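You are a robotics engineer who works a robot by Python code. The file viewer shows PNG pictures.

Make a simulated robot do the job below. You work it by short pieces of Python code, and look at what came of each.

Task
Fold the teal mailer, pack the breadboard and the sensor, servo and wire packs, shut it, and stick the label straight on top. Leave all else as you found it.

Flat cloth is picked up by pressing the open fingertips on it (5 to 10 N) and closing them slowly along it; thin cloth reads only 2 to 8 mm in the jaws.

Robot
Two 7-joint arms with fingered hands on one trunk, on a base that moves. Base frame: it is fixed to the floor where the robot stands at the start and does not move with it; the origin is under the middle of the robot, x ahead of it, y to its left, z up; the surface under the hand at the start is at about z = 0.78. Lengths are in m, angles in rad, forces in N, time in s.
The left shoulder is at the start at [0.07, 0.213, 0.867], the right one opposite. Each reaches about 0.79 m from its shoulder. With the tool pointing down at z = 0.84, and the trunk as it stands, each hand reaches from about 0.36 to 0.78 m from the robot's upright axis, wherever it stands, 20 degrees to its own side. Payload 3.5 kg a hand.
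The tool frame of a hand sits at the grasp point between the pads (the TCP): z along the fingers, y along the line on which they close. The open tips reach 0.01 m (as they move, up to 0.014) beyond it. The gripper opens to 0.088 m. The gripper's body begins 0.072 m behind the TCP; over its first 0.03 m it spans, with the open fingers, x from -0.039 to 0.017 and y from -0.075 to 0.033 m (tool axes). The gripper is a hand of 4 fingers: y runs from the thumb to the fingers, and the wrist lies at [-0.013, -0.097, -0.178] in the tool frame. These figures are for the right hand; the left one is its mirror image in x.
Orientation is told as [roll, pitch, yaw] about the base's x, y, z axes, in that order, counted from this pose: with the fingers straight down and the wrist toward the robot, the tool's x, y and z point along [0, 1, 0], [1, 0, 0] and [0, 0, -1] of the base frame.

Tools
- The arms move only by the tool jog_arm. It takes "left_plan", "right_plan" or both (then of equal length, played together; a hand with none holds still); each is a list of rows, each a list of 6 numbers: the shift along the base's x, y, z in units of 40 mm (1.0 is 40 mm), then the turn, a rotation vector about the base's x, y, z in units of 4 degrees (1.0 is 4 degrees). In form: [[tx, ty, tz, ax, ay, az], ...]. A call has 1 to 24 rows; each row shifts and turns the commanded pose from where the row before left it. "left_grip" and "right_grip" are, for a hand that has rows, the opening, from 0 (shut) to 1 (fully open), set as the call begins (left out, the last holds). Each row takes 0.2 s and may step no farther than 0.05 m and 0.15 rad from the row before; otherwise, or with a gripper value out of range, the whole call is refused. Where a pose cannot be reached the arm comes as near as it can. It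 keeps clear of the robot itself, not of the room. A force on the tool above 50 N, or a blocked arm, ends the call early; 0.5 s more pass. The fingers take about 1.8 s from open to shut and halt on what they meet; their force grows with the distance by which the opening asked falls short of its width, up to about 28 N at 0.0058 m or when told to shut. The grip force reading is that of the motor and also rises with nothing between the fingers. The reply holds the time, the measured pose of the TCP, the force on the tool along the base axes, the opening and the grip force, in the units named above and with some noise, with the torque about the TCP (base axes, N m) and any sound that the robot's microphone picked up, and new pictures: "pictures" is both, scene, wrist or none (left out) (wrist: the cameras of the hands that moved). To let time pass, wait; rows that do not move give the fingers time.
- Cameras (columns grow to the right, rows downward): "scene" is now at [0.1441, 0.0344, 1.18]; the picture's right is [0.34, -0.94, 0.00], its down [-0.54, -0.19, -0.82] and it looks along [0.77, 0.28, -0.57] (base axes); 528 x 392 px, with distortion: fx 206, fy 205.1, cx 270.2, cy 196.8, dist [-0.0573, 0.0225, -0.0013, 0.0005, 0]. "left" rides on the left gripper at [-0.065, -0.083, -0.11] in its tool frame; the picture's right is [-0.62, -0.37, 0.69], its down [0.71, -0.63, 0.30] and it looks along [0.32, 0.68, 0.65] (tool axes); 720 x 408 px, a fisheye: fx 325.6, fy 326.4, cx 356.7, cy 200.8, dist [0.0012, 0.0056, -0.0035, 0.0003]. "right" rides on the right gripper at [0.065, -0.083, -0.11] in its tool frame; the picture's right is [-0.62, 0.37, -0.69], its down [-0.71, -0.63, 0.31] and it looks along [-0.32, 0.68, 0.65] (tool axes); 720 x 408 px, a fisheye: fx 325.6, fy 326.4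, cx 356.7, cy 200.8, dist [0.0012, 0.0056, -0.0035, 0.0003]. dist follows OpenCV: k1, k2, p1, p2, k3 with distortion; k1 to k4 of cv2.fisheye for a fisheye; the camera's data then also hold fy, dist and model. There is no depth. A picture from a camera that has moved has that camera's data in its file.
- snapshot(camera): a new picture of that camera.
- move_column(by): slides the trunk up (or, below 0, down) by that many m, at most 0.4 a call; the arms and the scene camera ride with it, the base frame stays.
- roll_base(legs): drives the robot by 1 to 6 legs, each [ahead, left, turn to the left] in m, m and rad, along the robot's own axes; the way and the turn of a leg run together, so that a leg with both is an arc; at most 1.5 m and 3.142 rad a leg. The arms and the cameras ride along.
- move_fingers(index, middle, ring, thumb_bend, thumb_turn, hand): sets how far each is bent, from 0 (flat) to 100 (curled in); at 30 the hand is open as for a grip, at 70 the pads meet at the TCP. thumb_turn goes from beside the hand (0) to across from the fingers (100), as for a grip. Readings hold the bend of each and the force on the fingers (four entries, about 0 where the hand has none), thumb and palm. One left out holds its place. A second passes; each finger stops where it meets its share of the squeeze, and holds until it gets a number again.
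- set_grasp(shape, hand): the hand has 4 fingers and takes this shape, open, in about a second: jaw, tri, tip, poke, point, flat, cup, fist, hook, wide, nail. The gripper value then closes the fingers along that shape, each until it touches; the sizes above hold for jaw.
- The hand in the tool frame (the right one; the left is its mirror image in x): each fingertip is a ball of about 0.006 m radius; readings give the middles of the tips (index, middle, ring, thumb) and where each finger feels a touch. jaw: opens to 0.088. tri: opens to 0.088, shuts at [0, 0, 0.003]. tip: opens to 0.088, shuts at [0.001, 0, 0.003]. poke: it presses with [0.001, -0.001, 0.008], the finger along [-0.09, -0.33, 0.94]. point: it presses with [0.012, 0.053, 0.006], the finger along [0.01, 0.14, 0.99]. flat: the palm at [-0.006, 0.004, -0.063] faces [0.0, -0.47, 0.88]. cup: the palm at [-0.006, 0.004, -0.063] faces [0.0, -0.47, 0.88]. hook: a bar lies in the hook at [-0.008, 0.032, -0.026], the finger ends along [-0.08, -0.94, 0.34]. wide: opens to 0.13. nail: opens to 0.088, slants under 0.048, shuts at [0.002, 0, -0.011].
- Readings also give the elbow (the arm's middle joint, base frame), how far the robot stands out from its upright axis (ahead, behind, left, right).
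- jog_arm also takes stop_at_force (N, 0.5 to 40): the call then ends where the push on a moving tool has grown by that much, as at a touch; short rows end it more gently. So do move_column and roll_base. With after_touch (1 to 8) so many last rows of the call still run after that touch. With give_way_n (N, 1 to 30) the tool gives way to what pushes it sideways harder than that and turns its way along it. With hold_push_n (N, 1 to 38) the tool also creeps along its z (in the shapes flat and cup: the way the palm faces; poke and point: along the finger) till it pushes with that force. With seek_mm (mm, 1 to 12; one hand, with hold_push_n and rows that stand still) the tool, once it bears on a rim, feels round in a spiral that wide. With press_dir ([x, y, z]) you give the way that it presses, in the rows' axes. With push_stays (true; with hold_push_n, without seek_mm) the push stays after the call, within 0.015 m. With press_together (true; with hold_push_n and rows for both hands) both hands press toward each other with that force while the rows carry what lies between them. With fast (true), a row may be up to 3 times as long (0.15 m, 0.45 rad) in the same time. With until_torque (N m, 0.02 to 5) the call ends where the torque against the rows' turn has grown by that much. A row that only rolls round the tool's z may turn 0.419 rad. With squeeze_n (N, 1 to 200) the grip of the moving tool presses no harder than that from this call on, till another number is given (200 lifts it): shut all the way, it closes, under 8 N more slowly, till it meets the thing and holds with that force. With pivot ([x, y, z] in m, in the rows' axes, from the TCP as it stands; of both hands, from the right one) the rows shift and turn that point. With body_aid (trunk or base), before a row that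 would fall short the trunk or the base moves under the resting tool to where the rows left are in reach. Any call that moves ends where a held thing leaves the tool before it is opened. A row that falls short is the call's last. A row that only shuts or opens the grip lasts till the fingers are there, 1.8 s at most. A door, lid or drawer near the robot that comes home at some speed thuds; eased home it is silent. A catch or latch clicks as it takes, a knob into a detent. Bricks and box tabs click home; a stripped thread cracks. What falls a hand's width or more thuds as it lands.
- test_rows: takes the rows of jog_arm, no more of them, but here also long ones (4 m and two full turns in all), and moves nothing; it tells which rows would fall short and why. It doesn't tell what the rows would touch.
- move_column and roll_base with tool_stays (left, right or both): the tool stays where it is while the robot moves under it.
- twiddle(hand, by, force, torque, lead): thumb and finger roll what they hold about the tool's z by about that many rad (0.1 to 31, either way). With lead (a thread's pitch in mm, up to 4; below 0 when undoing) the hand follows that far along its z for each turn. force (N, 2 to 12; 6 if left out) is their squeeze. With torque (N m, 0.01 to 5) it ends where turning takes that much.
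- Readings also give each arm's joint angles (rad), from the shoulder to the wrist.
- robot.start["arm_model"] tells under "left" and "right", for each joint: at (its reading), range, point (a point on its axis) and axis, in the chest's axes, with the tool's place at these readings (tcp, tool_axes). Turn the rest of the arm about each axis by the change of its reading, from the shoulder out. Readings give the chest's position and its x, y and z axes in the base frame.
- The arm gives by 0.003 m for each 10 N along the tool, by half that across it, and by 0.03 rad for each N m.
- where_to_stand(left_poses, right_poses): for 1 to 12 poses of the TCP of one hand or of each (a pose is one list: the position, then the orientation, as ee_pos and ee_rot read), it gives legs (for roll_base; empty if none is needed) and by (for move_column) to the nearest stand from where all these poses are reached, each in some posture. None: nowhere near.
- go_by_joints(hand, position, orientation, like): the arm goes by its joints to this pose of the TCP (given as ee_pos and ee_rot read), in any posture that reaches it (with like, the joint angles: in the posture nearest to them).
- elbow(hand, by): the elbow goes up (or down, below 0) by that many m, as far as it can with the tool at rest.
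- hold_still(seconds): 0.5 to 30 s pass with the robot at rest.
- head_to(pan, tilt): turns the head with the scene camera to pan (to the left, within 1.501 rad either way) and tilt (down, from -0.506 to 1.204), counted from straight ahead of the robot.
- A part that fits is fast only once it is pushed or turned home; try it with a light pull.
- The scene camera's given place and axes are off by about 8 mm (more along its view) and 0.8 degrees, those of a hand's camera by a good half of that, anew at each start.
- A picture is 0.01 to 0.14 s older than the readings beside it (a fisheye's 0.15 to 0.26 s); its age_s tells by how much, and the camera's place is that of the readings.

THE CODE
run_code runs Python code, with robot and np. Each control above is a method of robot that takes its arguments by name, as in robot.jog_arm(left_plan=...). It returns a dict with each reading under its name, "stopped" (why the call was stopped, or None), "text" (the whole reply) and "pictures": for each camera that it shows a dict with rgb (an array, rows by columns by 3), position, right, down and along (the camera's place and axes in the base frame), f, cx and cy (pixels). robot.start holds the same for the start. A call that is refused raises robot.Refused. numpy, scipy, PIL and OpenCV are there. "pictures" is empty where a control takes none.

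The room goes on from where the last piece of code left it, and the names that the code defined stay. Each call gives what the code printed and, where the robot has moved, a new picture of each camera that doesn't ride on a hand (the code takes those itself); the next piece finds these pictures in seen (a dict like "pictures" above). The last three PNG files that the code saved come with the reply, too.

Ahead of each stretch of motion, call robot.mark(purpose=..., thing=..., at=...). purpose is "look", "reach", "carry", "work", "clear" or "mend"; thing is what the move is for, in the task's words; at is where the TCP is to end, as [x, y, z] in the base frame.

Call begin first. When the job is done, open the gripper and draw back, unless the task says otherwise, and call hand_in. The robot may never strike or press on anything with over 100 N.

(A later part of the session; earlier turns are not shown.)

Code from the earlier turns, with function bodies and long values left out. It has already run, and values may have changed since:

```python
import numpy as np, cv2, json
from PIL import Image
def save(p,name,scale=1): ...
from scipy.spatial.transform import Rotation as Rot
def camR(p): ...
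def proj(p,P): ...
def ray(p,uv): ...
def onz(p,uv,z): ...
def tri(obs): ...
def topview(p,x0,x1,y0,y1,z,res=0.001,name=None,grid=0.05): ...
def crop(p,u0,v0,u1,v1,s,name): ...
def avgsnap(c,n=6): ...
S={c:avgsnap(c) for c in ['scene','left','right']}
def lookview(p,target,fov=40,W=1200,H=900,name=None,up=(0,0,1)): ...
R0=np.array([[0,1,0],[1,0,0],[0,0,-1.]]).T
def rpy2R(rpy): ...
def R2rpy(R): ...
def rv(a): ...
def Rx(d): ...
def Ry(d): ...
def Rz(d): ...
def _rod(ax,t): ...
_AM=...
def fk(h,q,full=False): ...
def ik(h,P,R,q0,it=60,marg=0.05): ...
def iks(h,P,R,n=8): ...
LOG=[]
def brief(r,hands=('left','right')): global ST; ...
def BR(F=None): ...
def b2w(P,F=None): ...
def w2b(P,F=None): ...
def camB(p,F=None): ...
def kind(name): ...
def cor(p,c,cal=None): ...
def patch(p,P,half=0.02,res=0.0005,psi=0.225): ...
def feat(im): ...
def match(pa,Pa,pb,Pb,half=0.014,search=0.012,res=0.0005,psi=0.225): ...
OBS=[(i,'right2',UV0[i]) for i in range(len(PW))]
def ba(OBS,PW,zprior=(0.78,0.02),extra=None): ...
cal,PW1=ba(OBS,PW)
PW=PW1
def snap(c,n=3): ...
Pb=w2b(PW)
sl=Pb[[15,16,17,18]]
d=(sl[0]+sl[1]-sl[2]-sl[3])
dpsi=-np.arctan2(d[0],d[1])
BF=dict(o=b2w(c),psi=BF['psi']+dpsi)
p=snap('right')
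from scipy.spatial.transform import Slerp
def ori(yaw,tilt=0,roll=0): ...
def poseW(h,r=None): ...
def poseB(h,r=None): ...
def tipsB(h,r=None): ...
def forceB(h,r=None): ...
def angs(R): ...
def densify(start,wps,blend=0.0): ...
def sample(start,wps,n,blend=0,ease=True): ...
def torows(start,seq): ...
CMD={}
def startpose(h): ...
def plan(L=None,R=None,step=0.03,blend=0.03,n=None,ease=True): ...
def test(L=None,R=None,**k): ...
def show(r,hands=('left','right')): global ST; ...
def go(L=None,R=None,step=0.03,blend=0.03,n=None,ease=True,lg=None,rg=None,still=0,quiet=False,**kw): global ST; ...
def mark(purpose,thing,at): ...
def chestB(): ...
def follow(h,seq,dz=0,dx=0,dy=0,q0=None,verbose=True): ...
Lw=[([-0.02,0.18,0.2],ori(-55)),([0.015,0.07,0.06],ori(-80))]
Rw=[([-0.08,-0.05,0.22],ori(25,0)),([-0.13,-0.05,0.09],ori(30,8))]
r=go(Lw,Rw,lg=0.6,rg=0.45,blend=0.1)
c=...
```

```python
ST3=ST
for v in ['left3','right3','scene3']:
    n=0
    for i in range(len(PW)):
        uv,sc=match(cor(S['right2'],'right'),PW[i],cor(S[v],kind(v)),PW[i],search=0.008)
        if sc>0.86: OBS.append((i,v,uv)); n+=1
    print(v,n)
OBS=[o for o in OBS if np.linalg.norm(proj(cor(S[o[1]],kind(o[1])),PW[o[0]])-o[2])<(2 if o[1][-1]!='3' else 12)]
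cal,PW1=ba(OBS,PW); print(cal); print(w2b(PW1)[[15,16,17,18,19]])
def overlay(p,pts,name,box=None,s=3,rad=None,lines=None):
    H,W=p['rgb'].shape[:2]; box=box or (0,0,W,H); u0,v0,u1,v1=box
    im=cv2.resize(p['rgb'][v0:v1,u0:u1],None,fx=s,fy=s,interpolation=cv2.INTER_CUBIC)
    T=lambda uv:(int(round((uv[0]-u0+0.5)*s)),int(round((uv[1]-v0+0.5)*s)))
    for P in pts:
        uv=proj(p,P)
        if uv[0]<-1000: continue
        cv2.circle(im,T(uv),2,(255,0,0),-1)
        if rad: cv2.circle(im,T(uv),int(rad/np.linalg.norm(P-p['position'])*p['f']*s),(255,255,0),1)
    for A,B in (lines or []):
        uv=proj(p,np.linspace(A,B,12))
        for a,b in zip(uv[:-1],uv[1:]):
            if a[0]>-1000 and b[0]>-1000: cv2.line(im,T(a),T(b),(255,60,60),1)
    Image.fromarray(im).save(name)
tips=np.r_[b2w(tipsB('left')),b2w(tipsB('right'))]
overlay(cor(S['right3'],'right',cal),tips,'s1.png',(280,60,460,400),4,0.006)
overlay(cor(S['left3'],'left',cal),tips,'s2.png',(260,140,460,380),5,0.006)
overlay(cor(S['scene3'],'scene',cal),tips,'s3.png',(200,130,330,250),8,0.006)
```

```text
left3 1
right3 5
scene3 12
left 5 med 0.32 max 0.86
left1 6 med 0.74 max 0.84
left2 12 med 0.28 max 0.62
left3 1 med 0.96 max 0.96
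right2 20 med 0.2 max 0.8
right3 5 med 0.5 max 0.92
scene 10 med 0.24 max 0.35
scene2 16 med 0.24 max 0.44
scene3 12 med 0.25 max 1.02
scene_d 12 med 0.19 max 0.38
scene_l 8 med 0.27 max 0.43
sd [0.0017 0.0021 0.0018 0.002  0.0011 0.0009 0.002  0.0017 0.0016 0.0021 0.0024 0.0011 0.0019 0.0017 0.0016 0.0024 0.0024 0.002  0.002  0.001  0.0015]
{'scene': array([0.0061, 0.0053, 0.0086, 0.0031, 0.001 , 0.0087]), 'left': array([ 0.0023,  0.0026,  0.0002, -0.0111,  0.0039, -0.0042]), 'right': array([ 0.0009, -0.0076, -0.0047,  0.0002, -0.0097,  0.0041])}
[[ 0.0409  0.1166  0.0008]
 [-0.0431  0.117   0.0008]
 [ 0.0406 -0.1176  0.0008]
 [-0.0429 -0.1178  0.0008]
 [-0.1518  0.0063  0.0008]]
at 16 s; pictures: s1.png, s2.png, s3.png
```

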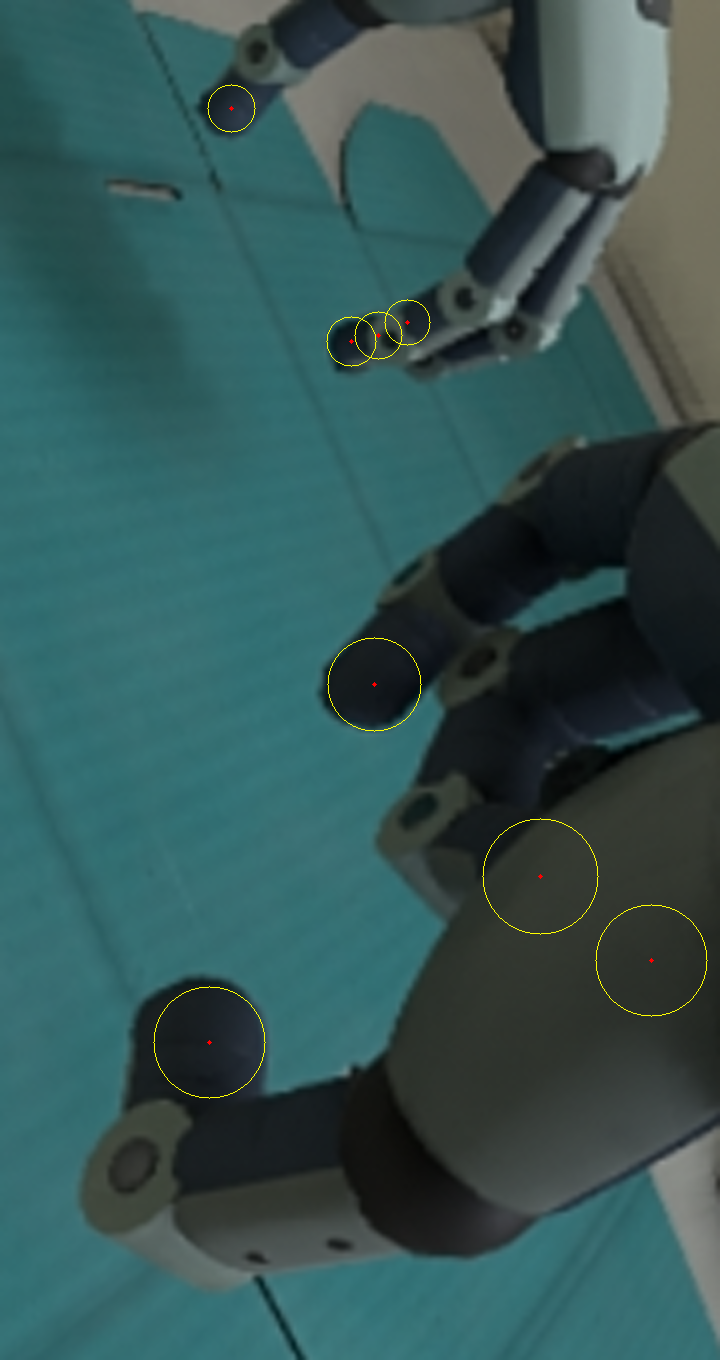

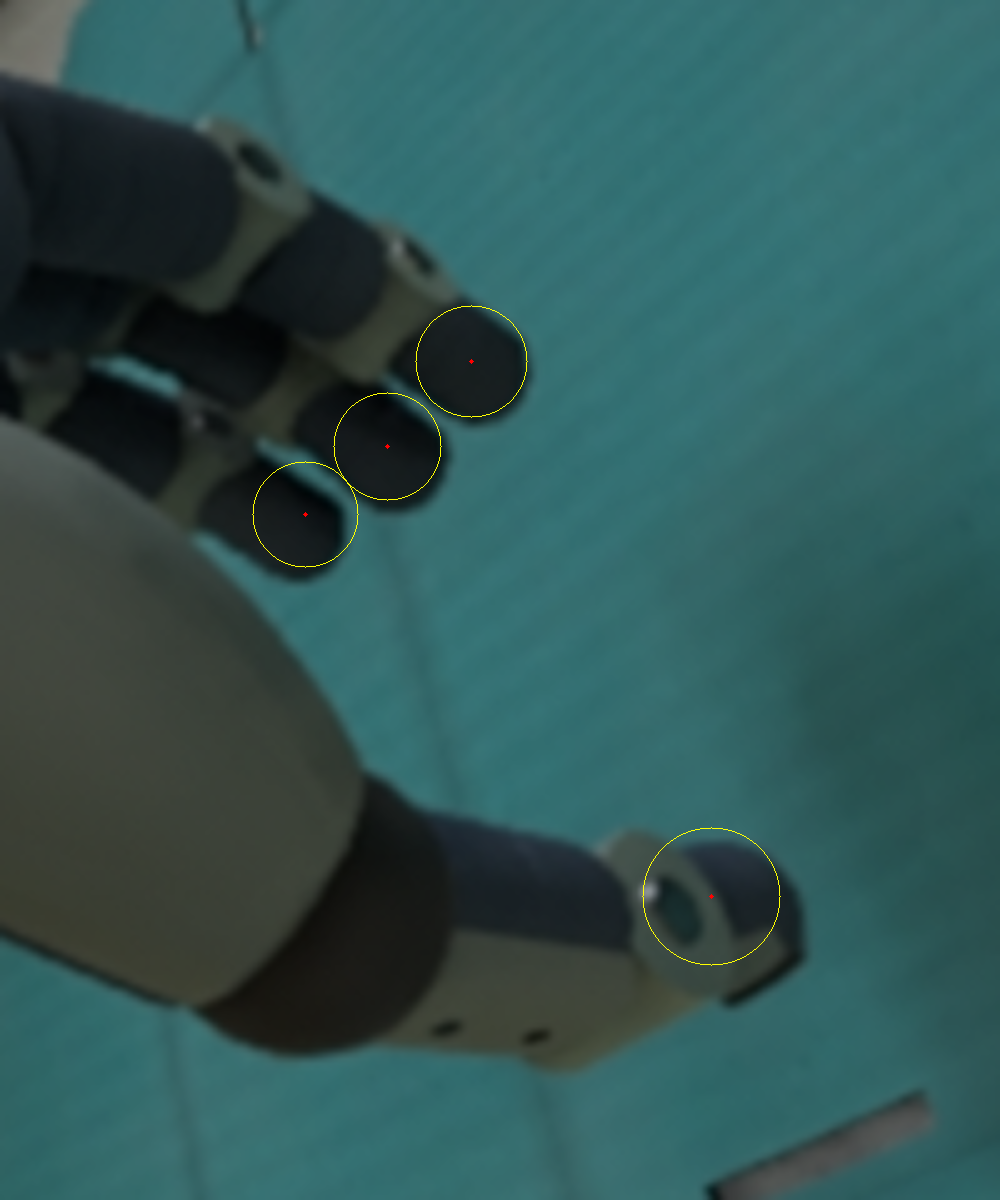

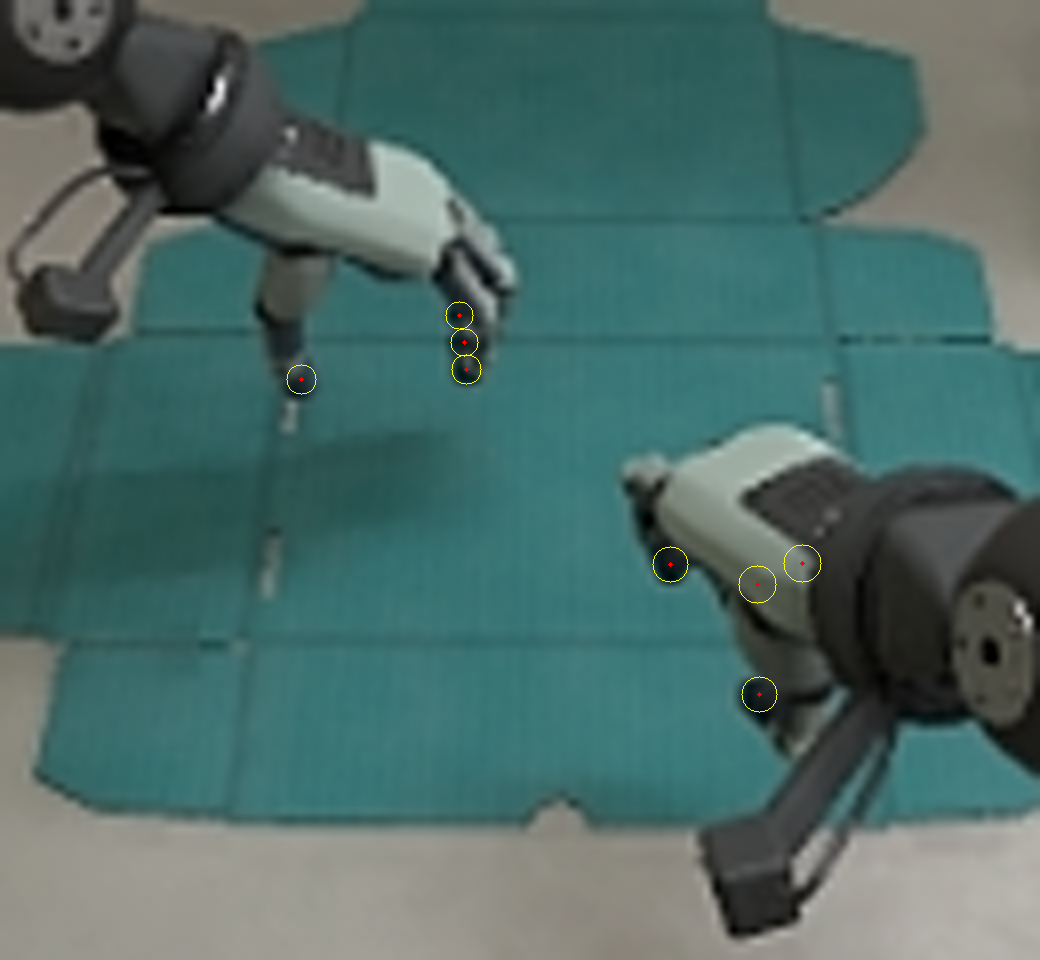

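```python
CAL=cal; PW=PW1
def refitB(sl):
    global BF
    c=sl.mean(0); d=(sl[0]+sl[1]-sl[2]-sl[3]); BF=dict(o=b2w(c),psi=BF['psi']-np.arctan2(d[0],d[1])); print(BF)
refitB(w2b(PW)[[15,16,17,18]])
def toolpt(h,p,uv,x,r):
    P,R=poseW(h,r); o=(p['position']-P)@R; v=ray(p,uv)[0]@R; return o+v*(x-o[0])/v[0]
p=cor(S['right3'],'right')
print('IP',toolpt('right',p,[312.8,350.3],0.008,ST3),'tip',toolpt('right',p,[329.5,320],0.0005,ST3), 'idx dip',toolpt('right',p,[382,203],0.008,ST3),'idx pip',toolpt('right',p,[413,176],0.009,ST3))
p=cor(S['left3'],'left')
print('left IP',toolpt('left',p,[395,321.5],-0.008,ST3))
p=cor(S['right2'],'right')
P,R=poseW('right',LOG[1]); o=(p['position']-P)@R
for uv,x in [([304,347],0.008),([276,380],0.004),([290,385],-0.004)]:
    v=ray(p,uv)[0]@R; print('open thumb',o+v*(x-o[0])/v[0])
TH=np.array([0.0005,-0.0273,-0.0109])
def at(pt,P,R): return (np.array(P,float)-R@pt,R)
for yaw,tilt in [(30,8),(30,0),(20,0),(40,0)]:
    R=ori(yaw,tilt); print(yaw,tilt); test(None,[at(TH,[-0.175,-0.05,0.04],R),at(TH,[-0.175,-0.05,0.008],R),at(TH,[-0.15,-0.05,0.008],R),at(TH,[-0.06,-0.05,0.06],R)])
```

```text
{'o': array([0.658 , 0.6499, 0.7806]), 'psi': np.float64(0.22547925692085527)}
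IP [ 0.008  -0.0464 -0.0197] tip [ 0.0005 -0.0273 -0.0094] idx dip [ 0.008   0.0374 -0.0172] idx pip [ 0.009   0.0501 -0.0339]
left IP [-0.008  -0.0411 -0.0168]
open thumb [ 0.008  -0.044  -0.0108]
open thumb [ 0.004  -0.0584  0.0026]
open thumb [-0.004  -0.0566  0.0042]
30 8
8 rows: every row is in reach
right fingertips at the last pose, as now bent (base frame): [[0.647, 0.623, 0.848], [0.629, 0.595, 0.872], [0.635, 0.582, 0.878], [0.609, 0.587, 0.841]]
30 0
8 rows: every row is in reach
right fingertips at the last pose, as now bent (base frame): [[0.647, 0.624, 0.841], [0.632, 0.597, 0.869], [0.639, 0.586, 0.876], [0.609, 0.587, 0.841]]
20 0
8 rows: every row is in reach
right fingertips at the last pose, as now bent (base frame): [[0.653, 0.616, 0.841], [0.633, 0.593, 0.869], [0.638, 0.581, 0.876], [0.609, 0.587, 0.841]]
40 0
8 rows: every row is in reach
right fingertips at the last pose, as now bent (base frame): [[0.64, 0.63, 0.841], [0.63, 0.601, 0.869], [0.638, 0.591, 0.876], [0.609, 0.587, 0.841]]
at 16 s; pictures: scene
```

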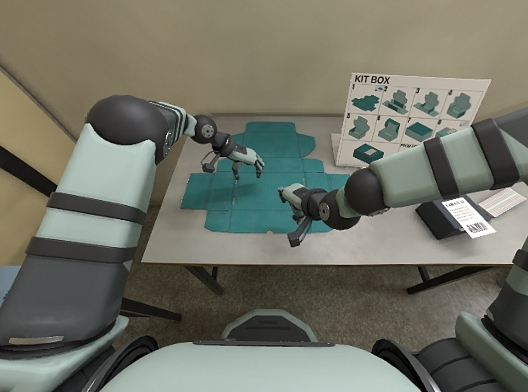

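```python
Rs=ori(25,7)
mark('reach','front wall of the mailer',at(TH,[-0.176,-0.05,0.01],Rs)[0])
r=go([([0.015,0.06,0.016],ori(-80))],[at(TH,[-0.174,-0.05,0.04],Rs),at(TH,[-0.176,-0.05,0.016],Rs)],step=0.02)
mark('work','floor of the mailer, held down',[0.015,0.06,0.008])
r=go([([0.015,0.06,0.016],ori(-80))],n=1,still=4,hold_push_n=8,push_stays=True); print(tipsB('left'))
mark('reach','front wall of the mailer',at(TH,[-0.176,-0.05,0.007],Rs)[0])
r=go(None,[at(TH,[-0.176,-0.05,0.001],Rs)],n=8,ease=False,stop_at_force=2); print(tipsB('right'),r['right_fingertips'])
p=snap('right'); overlay(p,b2w(tipsB('right')),'s1.png',(200,180,460,408),5,0.006)
```

```text
t=17.9 stopped=None
  left [0.0143 0.0589 0.0156] [-79.7  -0.1   0.1] F [ 0.5  0.9 -0.8] w 0.0539 ff [0.0, 0.0, 0.0, 0.0, 0.0, 0.1] elb [-0.2   0.17  0.36]
  right [-0.1523 -0.0384  0.0073] [24.9  7.2 -0.1] F [-0.4 -0.2 -0.2] w 0.0404 ff [0.0, 0.0, 0.1, 0.0, 0.1, 0.1] elb [-0.23 -0.23  0.43]
  >> left joints allow a turn about the tool's z of: [0.349, -0.524]
  >> right joints allow a turn about the tool's z of: [0.0, 0.0]
t=19.4 stopped=None
  left [0.0142 0.0587 0.0121] [-79.9   0.2   0.3] F [-0.6  0.4  8.4] w 0.0539 ff [1.0, 4.7, 0.0, 0.1, 3.2, 0.1] elb [-0.2   0.17  0.36]
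  >> left_touch: [[-0.0074, 0.0336, 0.0096], [0.0073, 0.032, 0.0101], -, [-0.0035, -0.0382, 0.0098]]
  >> left joints allow a turn about the tool's z of: [0.349, -0.524]
[[0.0153 0.0254 0.0091]
 [0.0293 0.028  0.0095]
 [0.0412 0.0302 0.0124]
 [0.0079 0.0918 0.0085]]
t=21.5 stopped=stopped in row 8 (right hand): the force on the tool changed by as much as was asked; the commanded pose now lies on the row's line, as far along as the tool got
  right [-0.1532 -0.0399 -0.0013] [24.9  7.2 -0.1] F [-0.5  0.1  0.7] w 0.0405 ff [0.0, 0.0, 0.0, 0.1, 0.1, 0.0] elb [-0.22 -0.23  0.42]
  >> left_touch: [[-0.0078, 0.035, 0.01], [0.0064, 0.0324, 0.0105], -, [-0.0033, -0.0372, 0.0089]]
  >> right joints allow a turn about the tool's z of: [0.0, 0.0]
  >> stopped in row 8 (right hand): the force on the tool changed by as much as was asked; the commanded pose now lies on the row's line, as far along as the tool got
[[-0.132  -0.0283  0.0128]
 [-0.1579 -0.0505  0.0379]
 [-0.1552 -0.0639  0.0439]
 [-0.1792 -0.0514  0.0061]] [[0.0016, 0.0257, -0.011], [-0.0077, -0.0038, -0.0399], [-0.021, -0.0062, -0.0463], [0.0005, -0.0273, -0.0109]]
at 21 s; pictures: scene, s1.png
```

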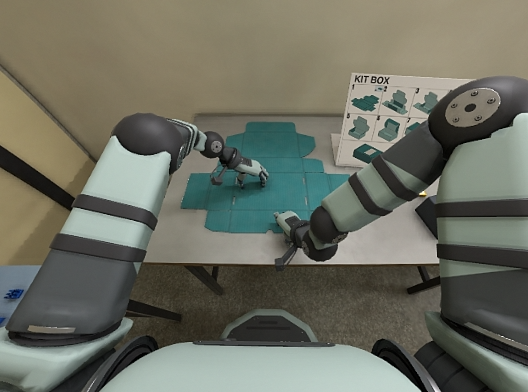

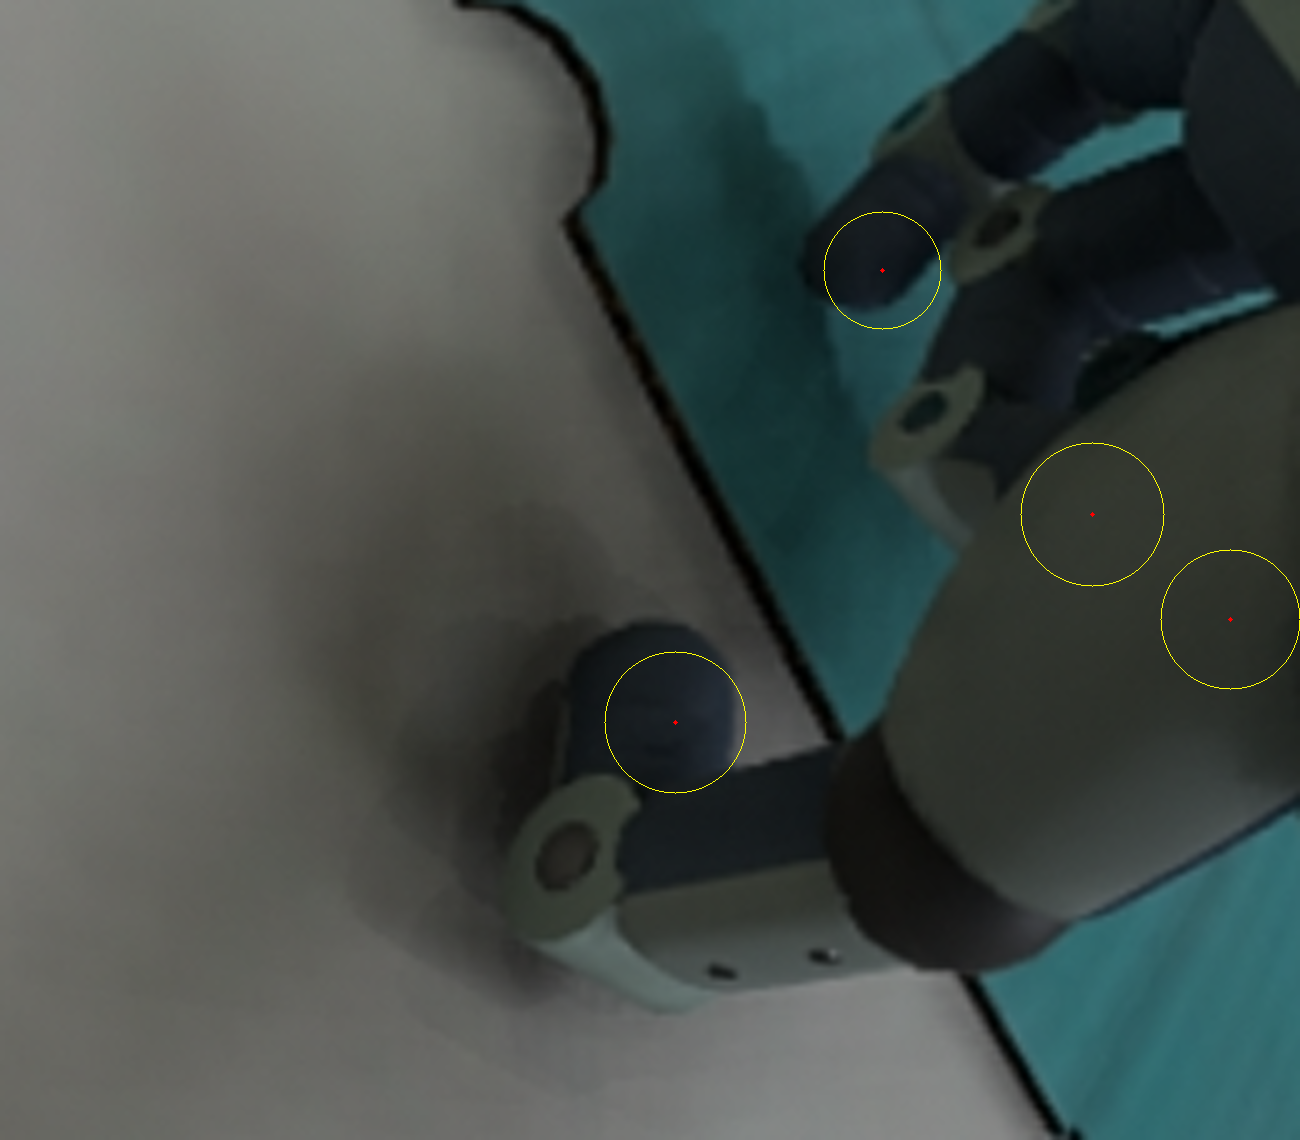

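```python
def rel(h,d,R=None):
    P,Rc=startpose(h); return (P+np.array(d,float),Rc if R is None else R)
mark('work','front wall of the mailer',poseB('right')[0]+[0.022,0,0])
r=go(None,[rel('right',[0.022,0,0])],n=9,ease=False,still=2,hold_push_n=2.5,press_dir=[0,0,-1]); print(tipsB('right'),r['right_fingertips'][3],forceB('left'))
p=snap('right'); overlay(p,b2w(tipsB('right')),'s1.png',(200,180,460,408),5,0.006)
```

```text
t=24.2 stopped=None
  right [-0.1315 -0.0393 -0.0023] [25.   6.9  0. ] F [-3.6 -0.8  2.3] w 0.0414 ff [0.1, 0.1, 0.0, 0.0, 5.9, 0.0] elb [-0.22 -0.25  0.41]
  >> left_touch: [-, [0.0072, 0.0308, 0.01], -, [-0.003, -0.0365, 0.009]]
  >> right_touch: [-, -, -, [-0.0014, -0.0255, -0.0049]]
  >> right joints allow a turn about the tool's z of: [0.0, -2.967]
[[-0.1102 -0.0276  0.0117]
 [-0.136  -0.0499  0.0369]
 [-0.1332 -0.0632  0.043 ]
 [-0.1564 -0.0503  0.0069]] [0.0005, -0.026, -0.0124] [ 2.2802 -1.2412  7.8   ]
at 24 s; pictures: scene, s1.png
```

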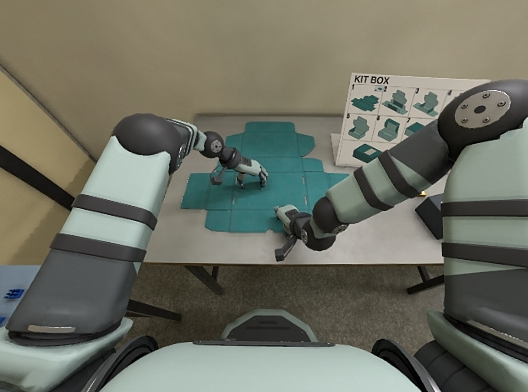

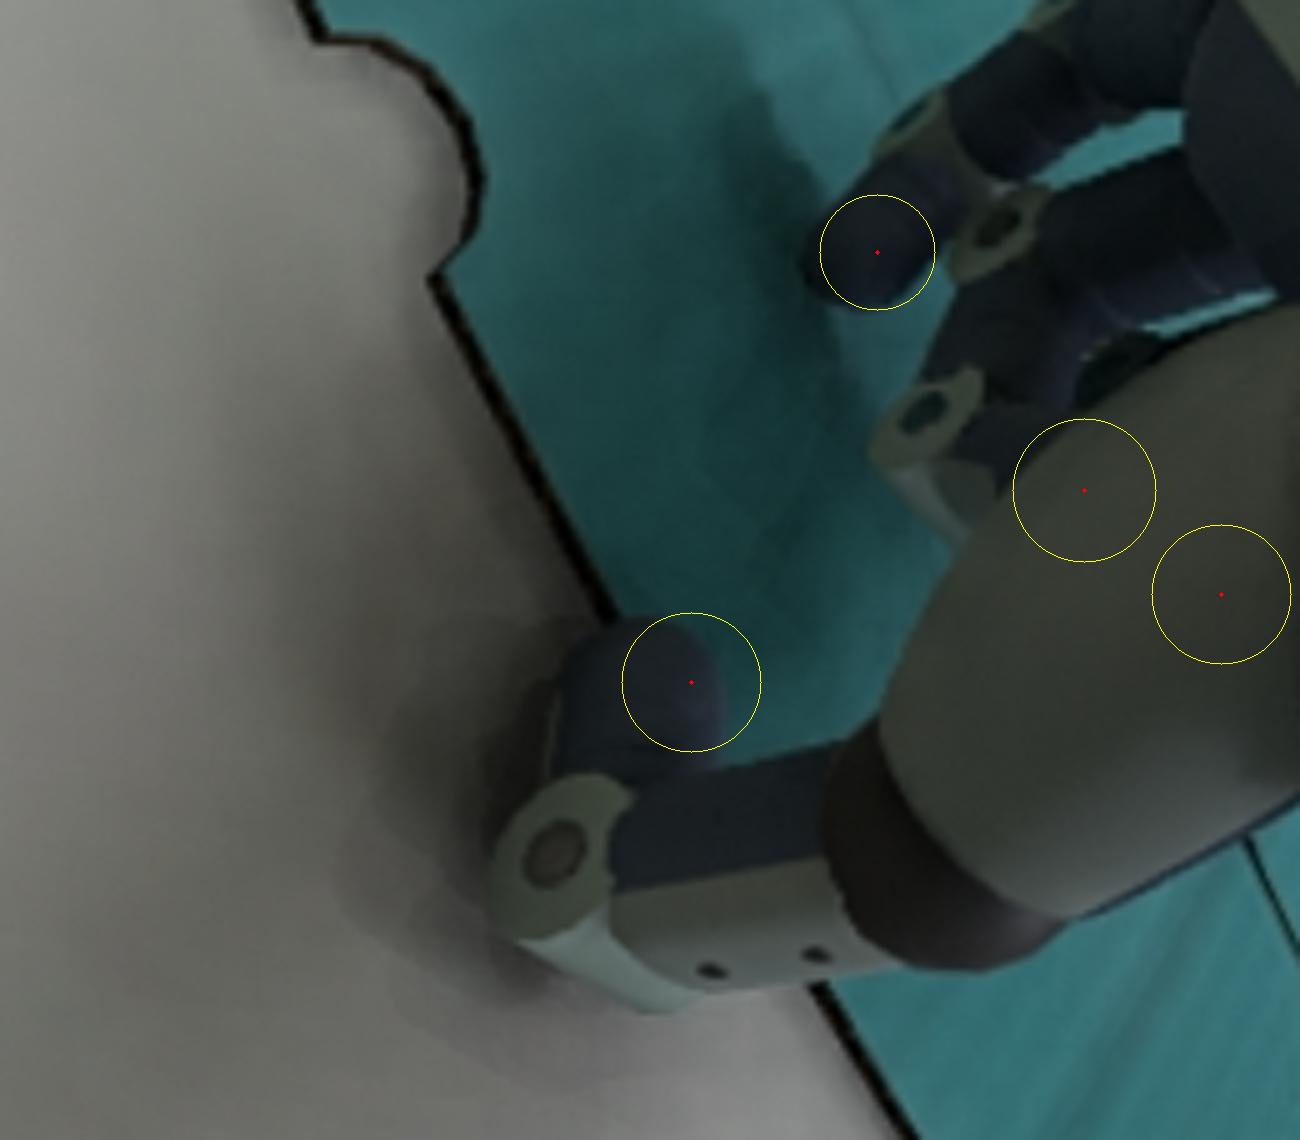

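```python
def blank_lines(z=0.002):
    a,b,H=0.079,0.123,0.078
    L=[]
    def poly(pts,close=False):
        pts=[np.array([x,y,z]) for x,y in pts]
        for A,B in zip(pts,pts[1:]+(pts[:1] if close else [])): L.append((b2w(A),b2w(B)))
    poly([(-a,-b),(a,-b),(a,b),(-a,b)],True)
    for s in (1,-1):
        poly([(-0.157,0),(-0.157,s*0.121),(-0.151,s*0.172),(-0.139,s*0.194),(-0.082,s*0.194)])
        poly([(-a,s*b),(-a,s*0.202),(-0.073,s*0.284),(0.073,s*0.284),(a,s*0.202),(a,s*b)])
        poly([(0.082,s*0.194),(0.140,s*0.194),(0.152,s*0.172),(0.157,s*0.121),(0.157,0)])
        poly([(0.157,s*0.113),(0.31,s*0.113),(0.31,0)])
        for x in (-0.042,0.042): poly([(x-0.016,s*0.1145),(x+0.016,s*0.1145),(x+0.016,s*0.12),(x-0.016,s*0.12)],True)
    return L
pr=snap('right'); pl=snap('left'); ps=snap('scene')
overlay(pr,[],'s1.png',s=2,lines=blank_lines()); overlay(pl,[],'s2.png',s=2,lines=blank_lines()); overlay(ps,[],'s3.png',(170,110,370,270),7,lines=blank_lines())
```

```text
at 24 s; pictures: s1.png, s2.png, s3.png
```

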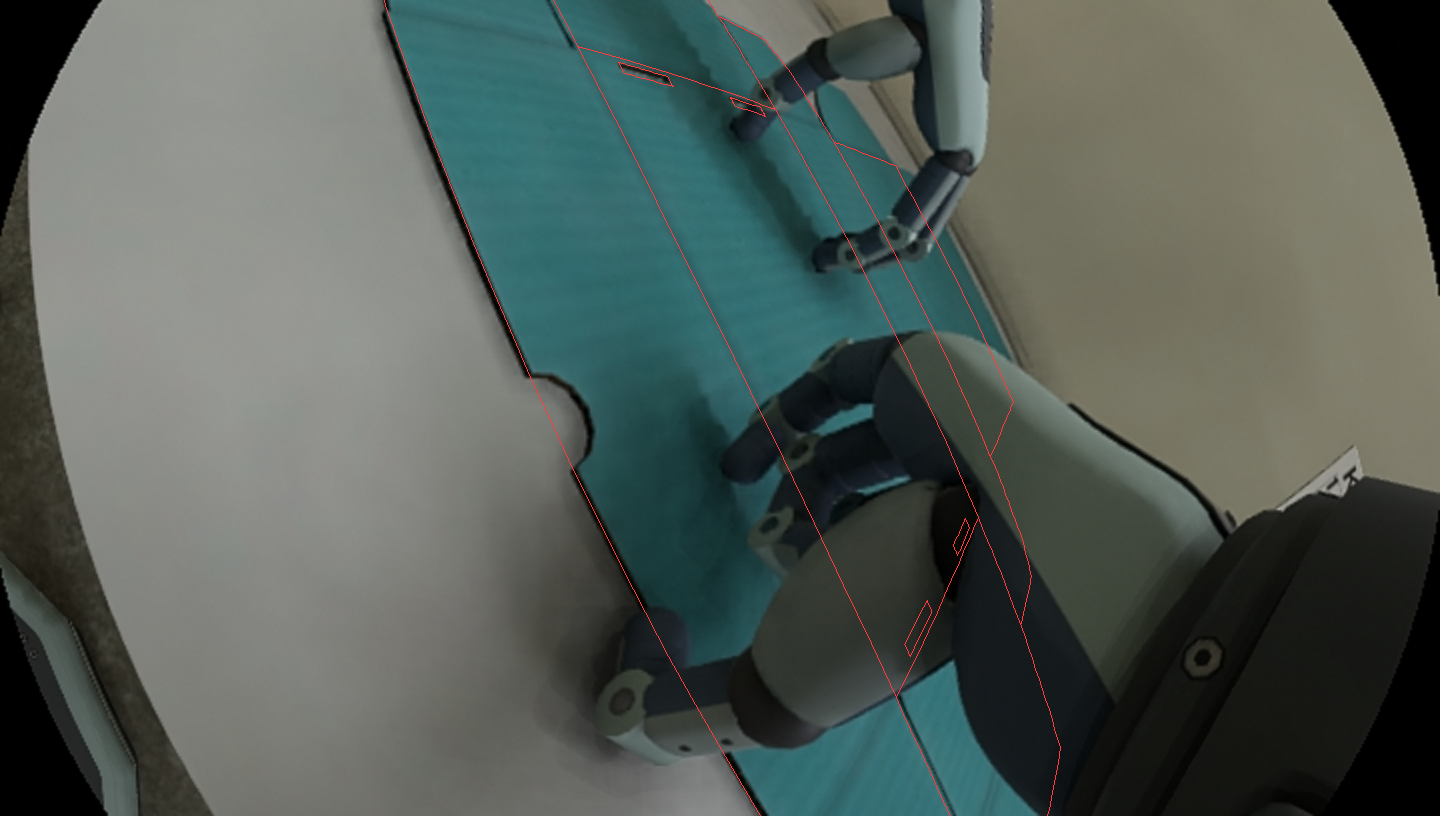

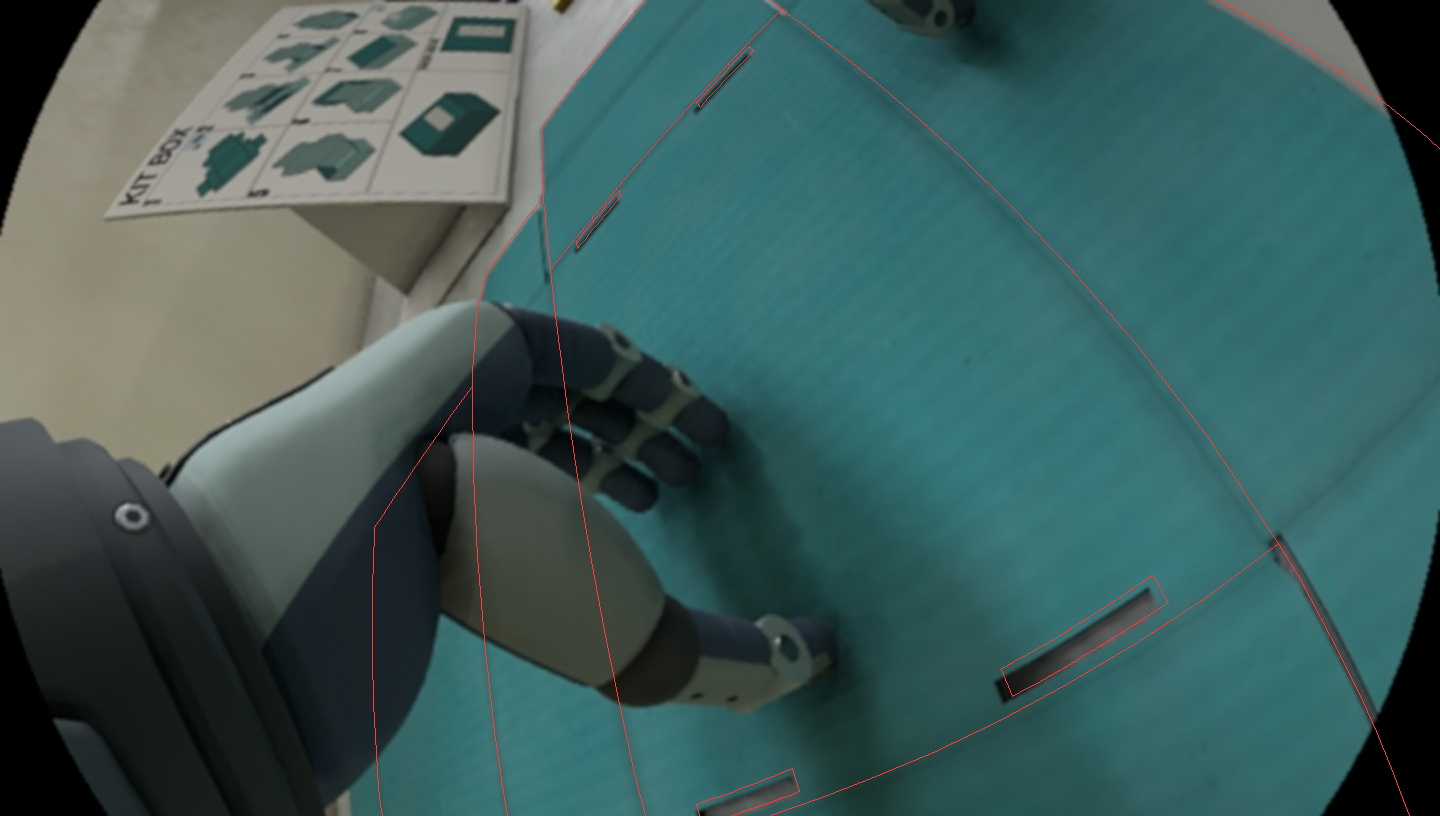

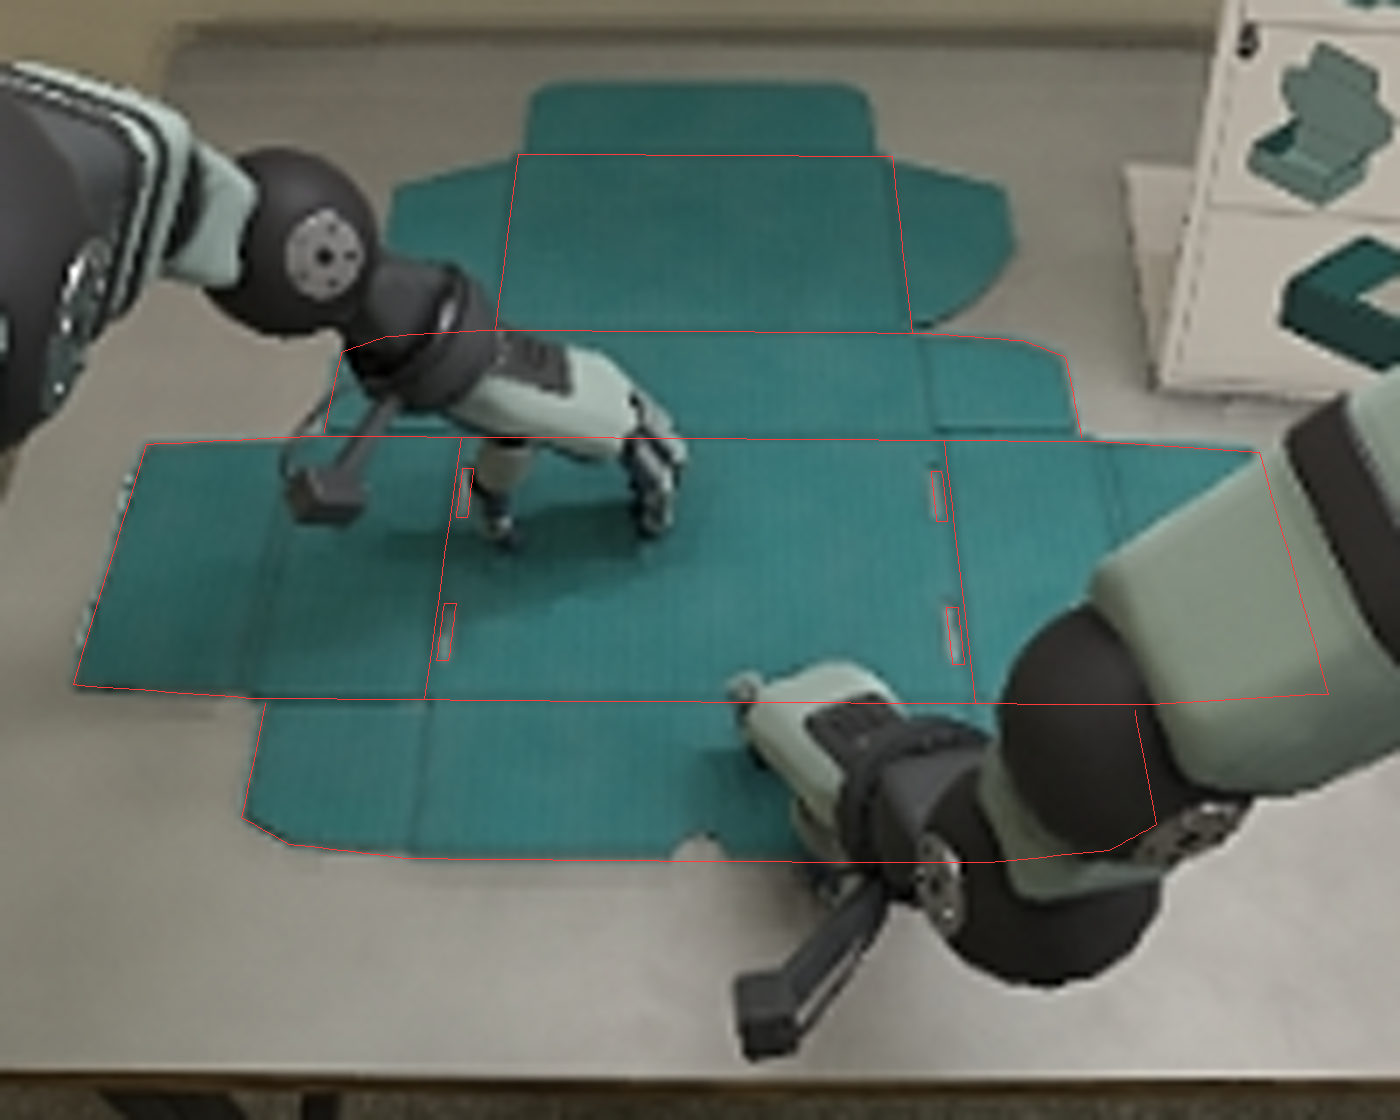

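```python
def dirW(d): return [float(x) for x in BR()@(np.array(d,float)/np.linalg.norm(d))]
mark('work','front wall of the mailer',poseB('right')[0]+[0.001,0,0.012])
r=go(None,[rel('right',[0.0,0,0.012])],n=8,ease=False,still=2,hold_push_n=3.5,press_dir=dirW([1,0,0])); print(tipsB('right'),r['right_fingertips'][3],forceB('left'))
p=snap('right'); overlay(p,b2w(tipsB('right')),'s1.png',(200,180,460,408),5,0.006,lines=blank_lines())
```

```text
t=26.5 stopped=None
  right [-0.1237 -0.0386  0.0106] [24.9  7.2 -0.1] F [0.  0.5 0.5] w 0.0404 ff [0.0, 0.0, 0.0, 0.0, 0.0, 0.0] elb [-0.22 -0.25  0.42]
  >> left_touch: [[-0.0079, 0.0336, 0.0097], [0.0067, 0.0324, 0.0107], -, [-0.0049, -0.0369, 0.0099]]
  >> right joints allow a turn about the tool's z of: [0.0, -2.967]
[[-0.1025 -0.027   0.0248]
 [-0.1285 -0.0492  0.0498]
 [-0.1257 -0.0626  0.0558]
 [-0.1489 -0.049   0.0192]] [0.0011, -0.0259, -0.0119] [-0.6313  1.2734  9.5   ]
at 27 s; pictures: scene, s1.png
```

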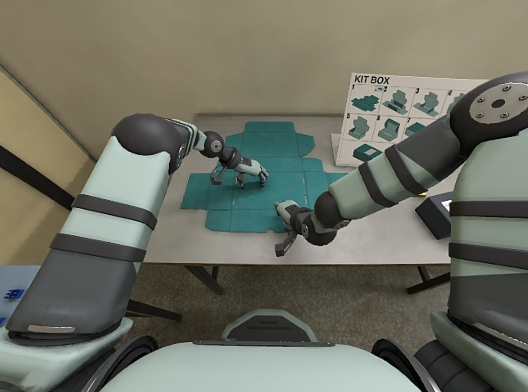

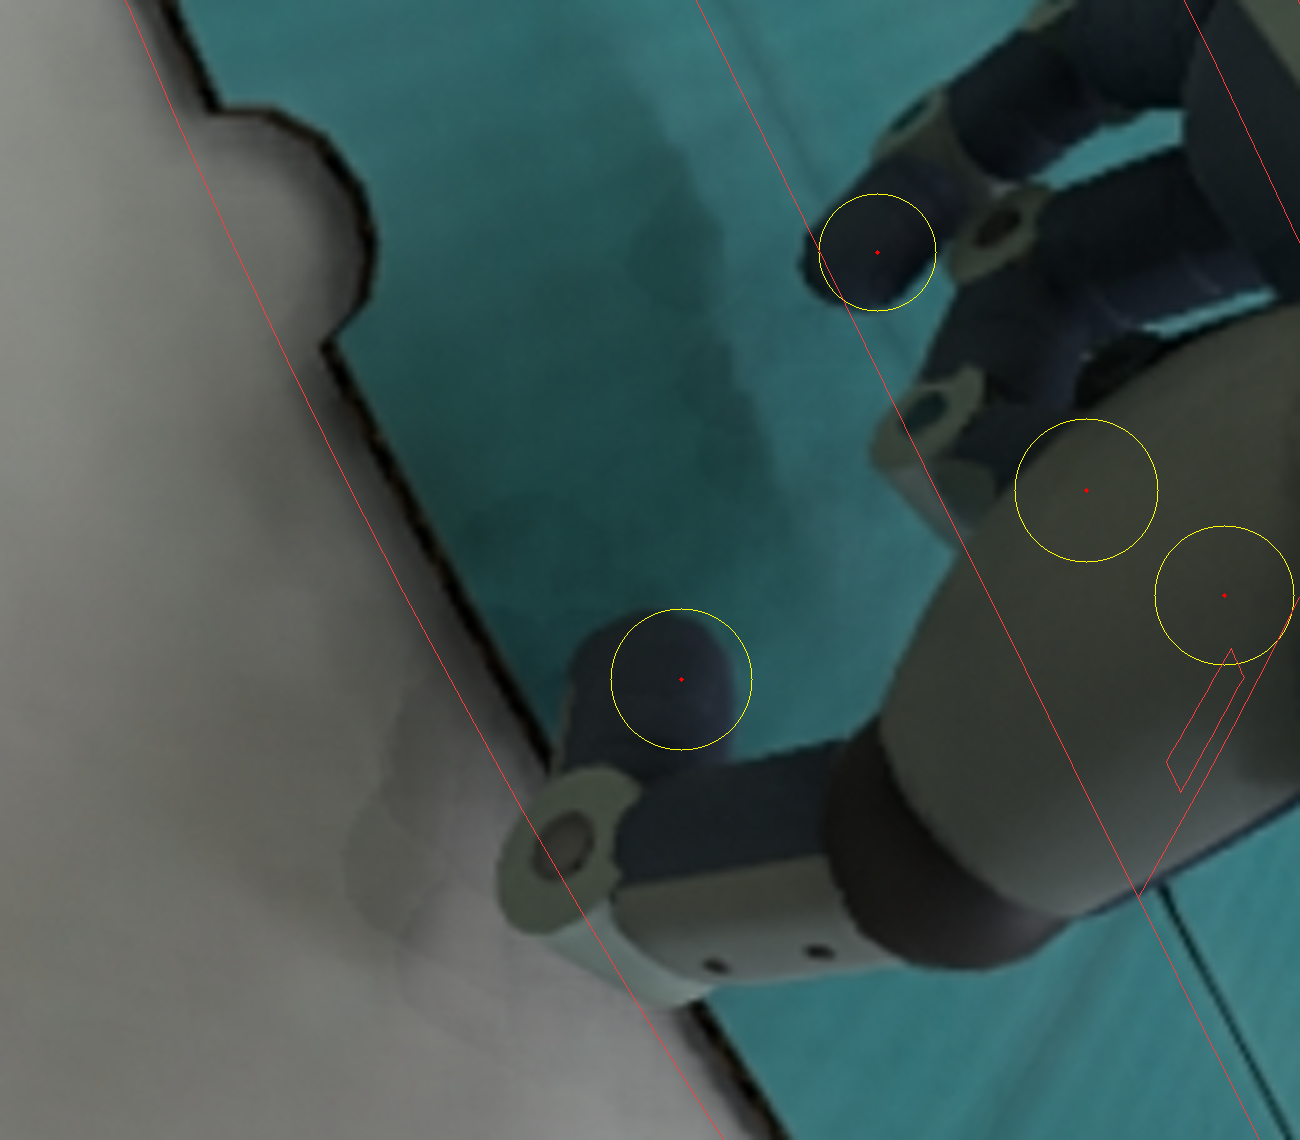

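```python
pr=snap('right'); pl=snap('left'); ps=snap('scene')
topview(camB(pr),-0.19,0.0,-0.15,0.21,0.002,res=0.00025,name='s1.png',grid=0.02)
topview(camB(pl),-0.19,0.1,-0.21,0.21,0.002,res=0.0003,name='s2.png',grid=0.02)
overlay(ps,[],'s3.png',(170,110,370,270),7,lines=blank_lines())
```

```text
at 27 s; pictures: s1.png, s2.png, s3.png
```

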